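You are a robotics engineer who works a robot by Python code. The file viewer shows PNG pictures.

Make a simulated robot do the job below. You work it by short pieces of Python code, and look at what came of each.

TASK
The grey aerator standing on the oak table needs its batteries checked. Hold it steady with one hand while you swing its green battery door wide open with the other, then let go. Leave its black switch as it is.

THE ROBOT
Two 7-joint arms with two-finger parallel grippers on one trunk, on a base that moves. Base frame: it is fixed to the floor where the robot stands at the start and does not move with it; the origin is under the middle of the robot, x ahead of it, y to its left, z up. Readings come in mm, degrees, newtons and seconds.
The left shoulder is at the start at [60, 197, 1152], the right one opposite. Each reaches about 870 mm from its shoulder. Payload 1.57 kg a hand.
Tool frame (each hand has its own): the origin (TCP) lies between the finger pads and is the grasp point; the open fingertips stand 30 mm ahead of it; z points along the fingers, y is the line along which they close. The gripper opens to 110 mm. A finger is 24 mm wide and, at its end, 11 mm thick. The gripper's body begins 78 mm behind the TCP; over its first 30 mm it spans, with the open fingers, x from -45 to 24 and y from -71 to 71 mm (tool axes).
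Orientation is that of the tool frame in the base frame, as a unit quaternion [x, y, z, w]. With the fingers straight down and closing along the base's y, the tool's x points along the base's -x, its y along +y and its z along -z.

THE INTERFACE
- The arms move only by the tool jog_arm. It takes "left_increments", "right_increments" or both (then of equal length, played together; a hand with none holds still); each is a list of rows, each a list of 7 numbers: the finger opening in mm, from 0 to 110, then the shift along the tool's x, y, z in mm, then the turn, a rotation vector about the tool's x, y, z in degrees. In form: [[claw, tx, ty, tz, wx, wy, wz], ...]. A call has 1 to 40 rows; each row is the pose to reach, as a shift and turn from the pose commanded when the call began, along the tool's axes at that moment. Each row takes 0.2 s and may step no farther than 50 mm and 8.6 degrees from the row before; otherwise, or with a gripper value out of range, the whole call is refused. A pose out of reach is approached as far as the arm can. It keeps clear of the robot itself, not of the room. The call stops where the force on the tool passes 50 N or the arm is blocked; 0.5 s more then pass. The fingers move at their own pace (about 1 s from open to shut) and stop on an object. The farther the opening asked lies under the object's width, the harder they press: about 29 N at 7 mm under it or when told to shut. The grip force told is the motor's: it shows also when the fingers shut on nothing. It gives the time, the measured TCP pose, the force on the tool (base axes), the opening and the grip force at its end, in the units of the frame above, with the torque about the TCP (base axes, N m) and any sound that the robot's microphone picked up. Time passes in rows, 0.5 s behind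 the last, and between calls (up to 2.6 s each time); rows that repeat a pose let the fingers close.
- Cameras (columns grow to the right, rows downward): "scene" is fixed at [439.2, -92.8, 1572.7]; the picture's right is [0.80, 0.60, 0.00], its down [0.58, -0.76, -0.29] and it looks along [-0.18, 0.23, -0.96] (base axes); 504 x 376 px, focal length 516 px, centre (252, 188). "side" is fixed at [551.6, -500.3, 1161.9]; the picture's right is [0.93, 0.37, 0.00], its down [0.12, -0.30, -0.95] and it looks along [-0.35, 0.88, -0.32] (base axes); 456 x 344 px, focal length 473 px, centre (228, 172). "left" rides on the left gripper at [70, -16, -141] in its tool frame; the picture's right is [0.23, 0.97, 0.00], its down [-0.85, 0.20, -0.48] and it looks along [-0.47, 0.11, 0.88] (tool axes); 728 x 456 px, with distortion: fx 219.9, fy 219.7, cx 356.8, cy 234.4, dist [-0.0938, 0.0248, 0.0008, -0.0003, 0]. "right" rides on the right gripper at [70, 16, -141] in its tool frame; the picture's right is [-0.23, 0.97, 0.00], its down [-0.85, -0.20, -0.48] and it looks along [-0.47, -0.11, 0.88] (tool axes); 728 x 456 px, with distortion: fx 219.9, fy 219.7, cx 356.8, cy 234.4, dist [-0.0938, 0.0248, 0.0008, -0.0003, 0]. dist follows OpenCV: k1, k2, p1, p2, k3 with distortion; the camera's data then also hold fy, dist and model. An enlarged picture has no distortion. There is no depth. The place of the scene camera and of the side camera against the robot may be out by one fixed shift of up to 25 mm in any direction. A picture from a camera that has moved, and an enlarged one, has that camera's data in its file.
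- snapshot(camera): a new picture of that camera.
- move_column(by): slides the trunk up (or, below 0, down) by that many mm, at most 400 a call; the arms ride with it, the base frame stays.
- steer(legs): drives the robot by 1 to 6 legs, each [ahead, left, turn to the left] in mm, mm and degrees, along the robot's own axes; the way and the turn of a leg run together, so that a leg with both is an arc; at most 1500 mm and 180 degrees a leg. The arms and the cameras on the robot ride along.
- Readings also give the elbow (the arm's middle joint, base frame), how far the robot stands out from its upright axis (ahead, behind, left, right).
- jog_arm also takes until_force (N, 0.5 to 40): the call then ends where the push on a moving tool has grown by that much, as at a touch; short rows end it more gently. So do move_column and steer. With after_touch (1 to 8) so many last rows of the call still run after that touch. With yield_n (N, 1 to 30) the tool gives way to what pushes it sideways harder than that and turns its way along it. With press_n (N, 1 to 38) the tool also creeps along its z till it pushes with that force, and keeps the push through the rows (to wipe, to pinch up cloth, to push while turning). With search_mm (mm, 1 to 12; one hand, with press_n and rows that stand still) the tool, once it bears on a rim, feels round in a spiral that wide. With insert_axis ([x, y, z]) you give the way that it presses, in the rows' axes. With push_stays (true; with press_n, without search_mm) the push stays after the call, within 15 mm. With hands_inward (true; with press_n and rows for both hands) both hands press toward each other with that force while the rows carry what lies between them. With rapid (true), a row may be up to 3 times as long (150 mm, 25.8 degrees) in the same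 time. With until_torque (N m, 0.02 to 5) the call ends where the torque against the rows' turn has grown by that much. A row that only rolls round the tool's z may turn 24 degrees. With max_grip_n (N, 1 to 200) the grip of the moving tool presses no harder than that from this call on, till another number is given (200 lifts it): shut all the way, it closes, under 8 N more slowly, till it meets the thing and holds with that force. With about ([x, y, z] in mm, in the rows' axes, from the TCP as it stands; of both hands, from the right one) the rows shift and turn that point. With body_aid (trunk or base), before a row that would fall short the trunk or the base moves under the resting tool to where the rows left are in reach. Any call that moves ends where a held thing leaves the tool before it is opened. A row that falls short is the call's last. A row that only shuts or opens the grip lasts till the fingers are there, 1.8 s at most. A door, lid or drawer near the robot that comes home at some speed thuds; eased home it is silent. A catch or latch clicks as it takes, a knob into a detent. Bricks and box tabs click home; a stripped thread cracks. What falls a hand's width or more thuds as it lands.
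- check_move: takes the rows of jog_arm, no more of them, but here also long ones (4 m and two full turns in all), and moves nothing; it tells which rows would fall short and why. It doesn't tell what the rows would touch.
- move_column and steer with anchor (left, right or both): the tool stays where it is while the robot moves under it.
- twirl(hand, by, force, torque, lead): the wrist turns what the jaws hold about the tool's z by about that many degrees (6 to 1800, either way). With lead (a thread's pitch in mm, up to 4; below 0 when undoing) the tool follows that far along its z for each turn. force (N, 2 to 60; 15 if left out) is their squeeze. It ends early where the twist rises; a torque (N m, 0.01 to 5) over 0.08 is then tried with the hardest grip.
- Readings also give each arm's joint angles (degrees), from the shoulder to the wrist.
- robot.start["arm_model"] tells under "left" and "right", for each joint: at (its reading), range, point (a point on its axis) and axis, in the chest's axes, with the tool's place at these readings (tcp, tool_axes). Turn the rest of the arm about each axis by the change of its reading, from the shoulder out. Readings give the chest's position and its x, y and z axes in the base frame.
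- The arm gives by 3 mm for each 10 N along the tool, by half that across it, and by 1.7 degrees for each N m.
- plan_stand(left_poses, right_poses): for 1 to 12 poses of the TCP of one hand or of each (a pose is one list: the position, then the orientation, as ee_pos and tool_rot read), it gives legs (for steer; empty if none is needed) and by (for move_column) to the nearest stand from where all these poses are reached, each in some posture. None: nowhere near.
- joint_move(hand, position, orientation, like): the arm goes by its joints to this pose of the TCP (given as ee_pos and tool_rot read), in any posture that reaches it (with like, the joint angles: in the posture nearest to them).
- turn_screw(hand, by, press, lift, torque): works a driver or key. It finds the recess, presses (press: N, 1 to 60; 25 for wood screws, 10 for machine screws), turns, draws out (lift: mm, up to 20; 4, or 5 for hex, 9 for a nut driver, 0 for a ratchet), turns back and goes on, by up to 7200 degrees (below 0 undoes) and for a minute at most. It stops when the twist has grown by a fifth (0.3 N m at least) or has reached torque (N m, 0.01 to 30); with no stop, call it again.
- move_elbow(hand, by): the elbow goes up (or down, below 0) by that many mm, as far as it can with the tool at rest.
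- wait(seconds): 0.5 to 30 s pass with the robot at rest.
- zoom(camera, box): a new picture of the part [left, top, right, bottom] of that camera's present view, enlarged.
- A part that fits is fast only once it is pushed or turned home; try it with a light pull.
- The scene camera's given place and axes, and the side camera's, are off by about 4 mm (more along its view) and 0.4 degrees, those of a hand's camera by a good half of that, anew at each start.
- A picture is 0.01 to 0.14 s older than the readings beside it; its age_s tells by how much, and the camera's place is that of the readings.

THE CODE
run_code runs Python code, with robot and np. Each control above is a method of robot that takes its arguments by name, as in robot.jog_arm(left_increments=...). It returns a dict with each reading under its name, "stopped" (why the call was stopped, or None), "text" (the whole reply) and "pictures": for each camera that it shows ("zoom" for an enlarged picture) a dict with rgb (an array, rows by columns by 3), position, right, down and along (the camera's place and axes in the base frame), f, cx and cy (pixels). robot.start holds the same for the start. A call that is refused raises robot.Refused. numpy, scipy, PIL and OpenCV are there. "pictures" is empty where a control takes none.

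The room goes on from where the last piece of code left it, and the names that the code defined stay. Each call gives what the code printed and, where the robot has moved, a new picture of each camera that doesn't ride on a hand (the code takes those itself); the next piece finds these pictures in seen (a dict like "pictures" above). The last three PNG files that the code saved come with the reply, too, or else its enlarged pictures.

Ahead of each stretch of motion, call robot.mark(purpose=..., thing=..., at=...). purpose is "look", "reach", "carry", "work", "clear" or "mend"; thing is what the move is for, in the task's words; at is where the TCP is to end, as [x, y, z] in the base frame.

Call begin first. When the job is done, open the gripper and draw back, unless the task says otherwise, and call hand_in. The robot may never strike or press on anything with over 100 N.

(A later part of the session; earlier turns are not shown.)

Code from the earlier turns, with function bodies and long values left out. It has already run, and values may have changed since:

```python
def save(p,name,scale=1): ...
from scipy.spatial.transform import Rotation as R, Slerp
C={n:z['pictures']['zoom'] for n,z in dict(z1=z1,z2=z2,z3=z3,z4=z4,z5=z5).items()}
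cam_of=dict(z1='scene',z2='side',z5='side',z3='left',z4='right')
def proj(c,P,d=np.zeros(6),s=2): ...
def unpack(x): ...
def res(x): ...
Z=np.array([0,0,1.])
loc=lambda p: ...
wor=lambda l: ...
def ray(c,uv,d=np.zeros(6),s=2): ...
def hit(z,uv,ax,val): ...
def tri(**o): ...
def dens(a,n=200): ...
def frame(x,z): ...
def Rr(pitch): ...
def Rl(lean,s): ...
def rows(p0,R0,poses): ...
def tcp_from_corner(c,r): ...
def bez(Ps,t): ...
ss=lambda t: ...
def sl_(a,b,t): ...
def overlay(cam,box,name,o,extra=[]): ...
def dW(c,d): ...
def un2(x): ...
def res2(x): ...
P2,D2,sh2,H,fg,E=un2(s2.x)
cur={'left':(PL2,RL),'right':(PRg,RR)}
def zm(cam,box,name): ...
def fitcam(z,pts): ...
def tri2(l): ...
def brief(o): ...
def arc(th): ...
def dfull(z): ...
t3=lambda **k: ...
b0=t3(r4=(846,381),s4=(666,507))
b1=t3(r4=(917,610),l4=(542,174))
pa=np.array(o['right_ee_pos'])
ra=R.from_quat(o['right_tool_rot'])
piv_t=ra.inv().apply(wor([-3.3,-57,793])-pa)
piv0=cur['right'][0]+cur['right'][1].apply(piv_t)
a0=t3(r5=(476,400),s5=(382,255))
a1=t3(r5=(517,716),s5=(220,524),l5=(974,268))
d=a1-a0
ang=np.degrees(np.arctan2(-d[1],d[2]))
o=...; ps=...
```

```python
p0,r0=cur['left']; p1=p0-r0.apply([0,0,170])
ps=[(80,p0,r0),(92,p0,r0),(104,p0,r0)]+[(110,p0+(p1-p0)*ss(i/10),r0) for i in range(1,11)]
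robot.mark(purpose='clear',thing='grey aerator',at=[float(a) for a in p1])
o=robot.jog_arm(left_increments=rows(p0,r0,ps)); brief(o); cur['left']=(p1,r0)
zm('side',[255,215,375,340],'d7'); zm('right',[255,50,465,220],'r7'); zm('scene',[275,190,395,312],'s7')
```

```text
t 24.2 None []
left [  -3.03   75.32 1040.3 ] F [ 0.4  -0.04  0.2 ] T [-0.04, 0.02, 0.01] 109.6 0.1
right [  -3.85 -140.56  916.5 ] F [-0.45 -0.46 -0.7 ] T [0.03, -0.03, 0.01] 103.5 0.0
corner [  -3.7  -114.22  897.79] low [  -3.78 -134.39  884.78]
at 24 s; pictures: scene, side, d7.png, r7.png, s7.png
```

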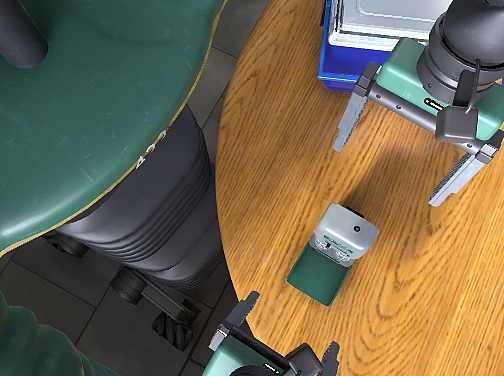

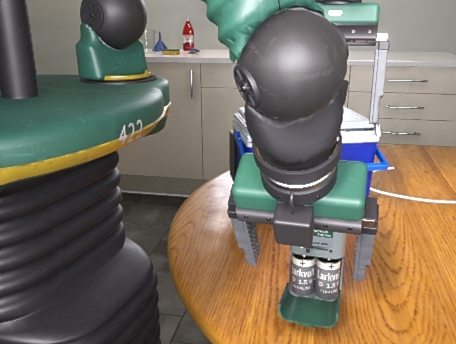

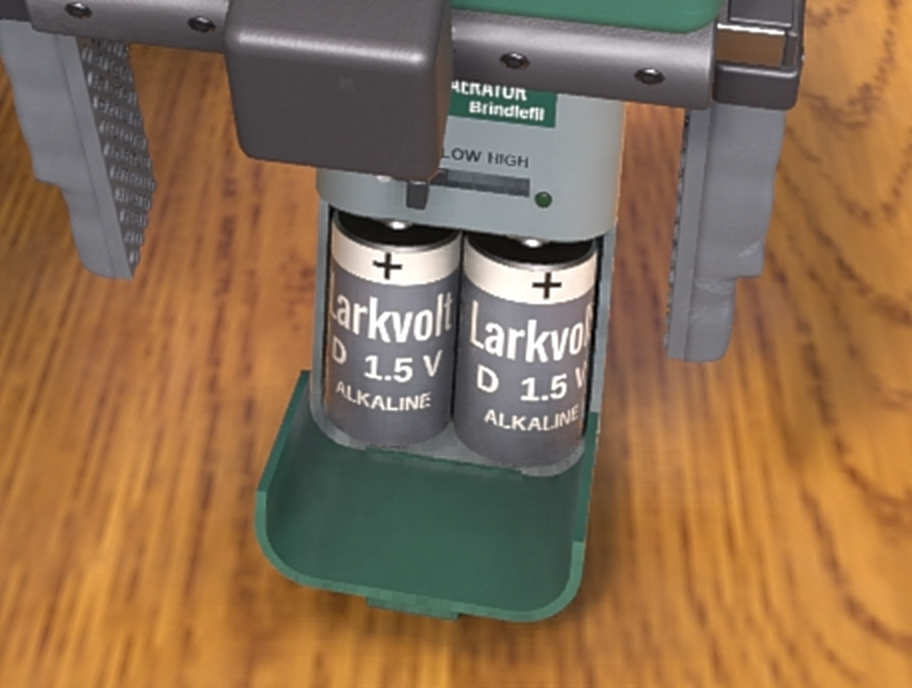

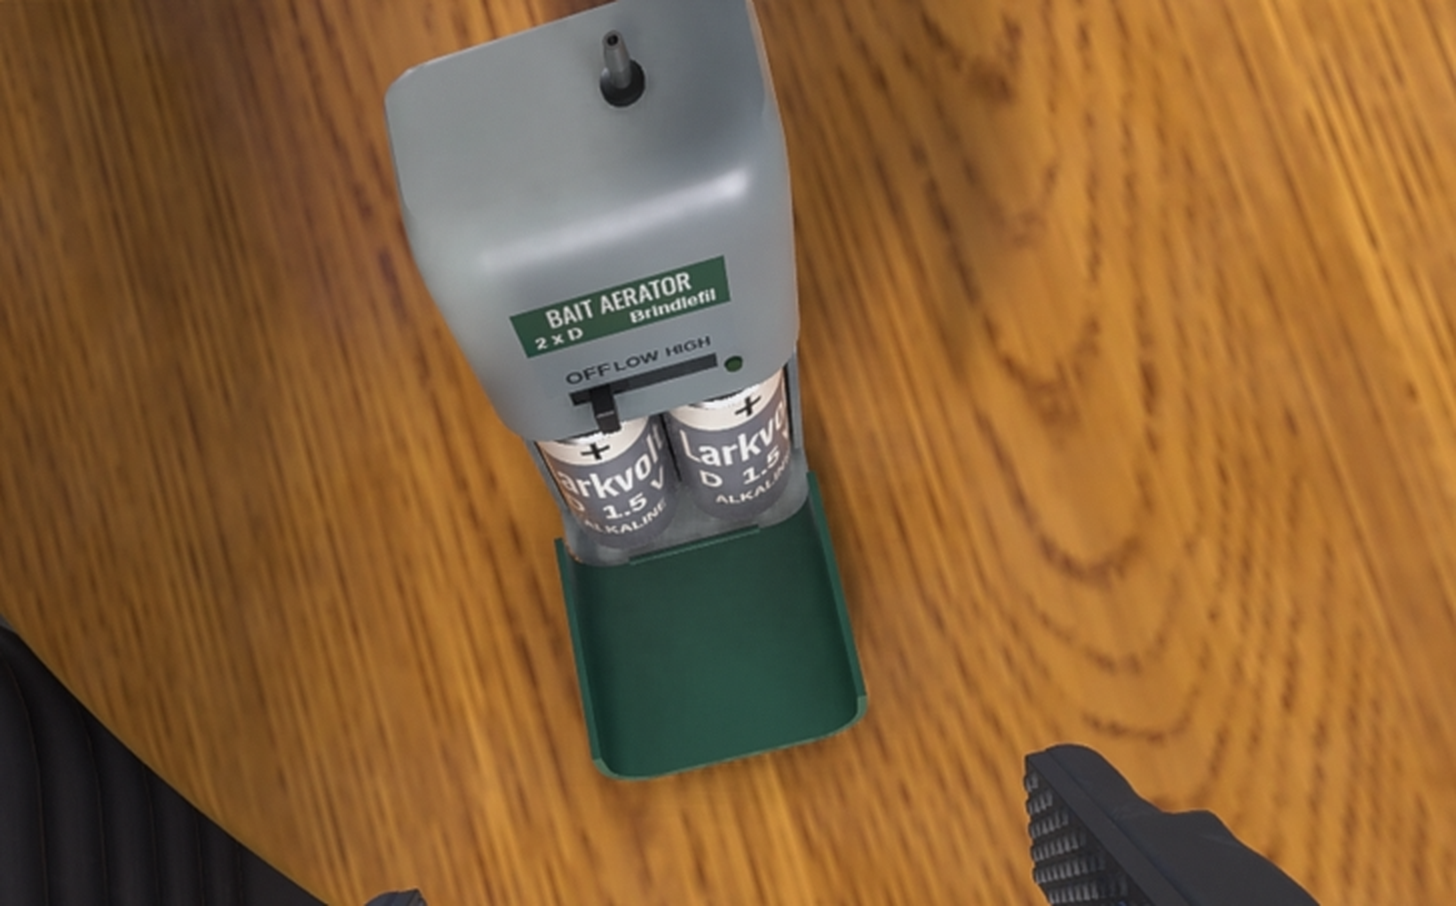

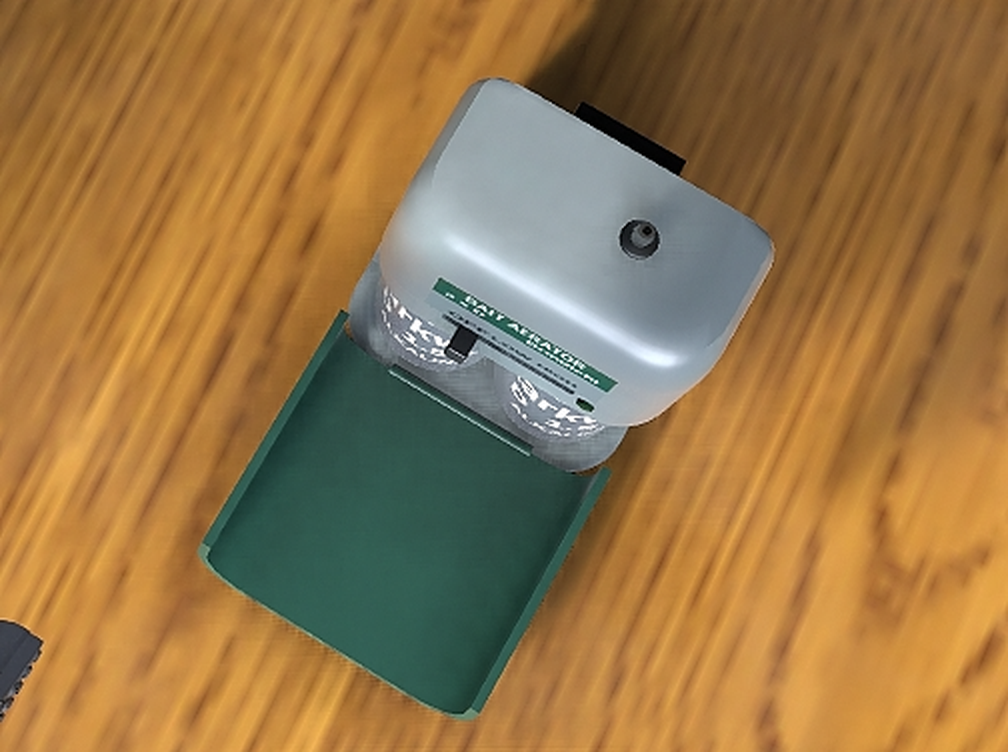

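Request:
hand_in()

```text
Handed in.
```

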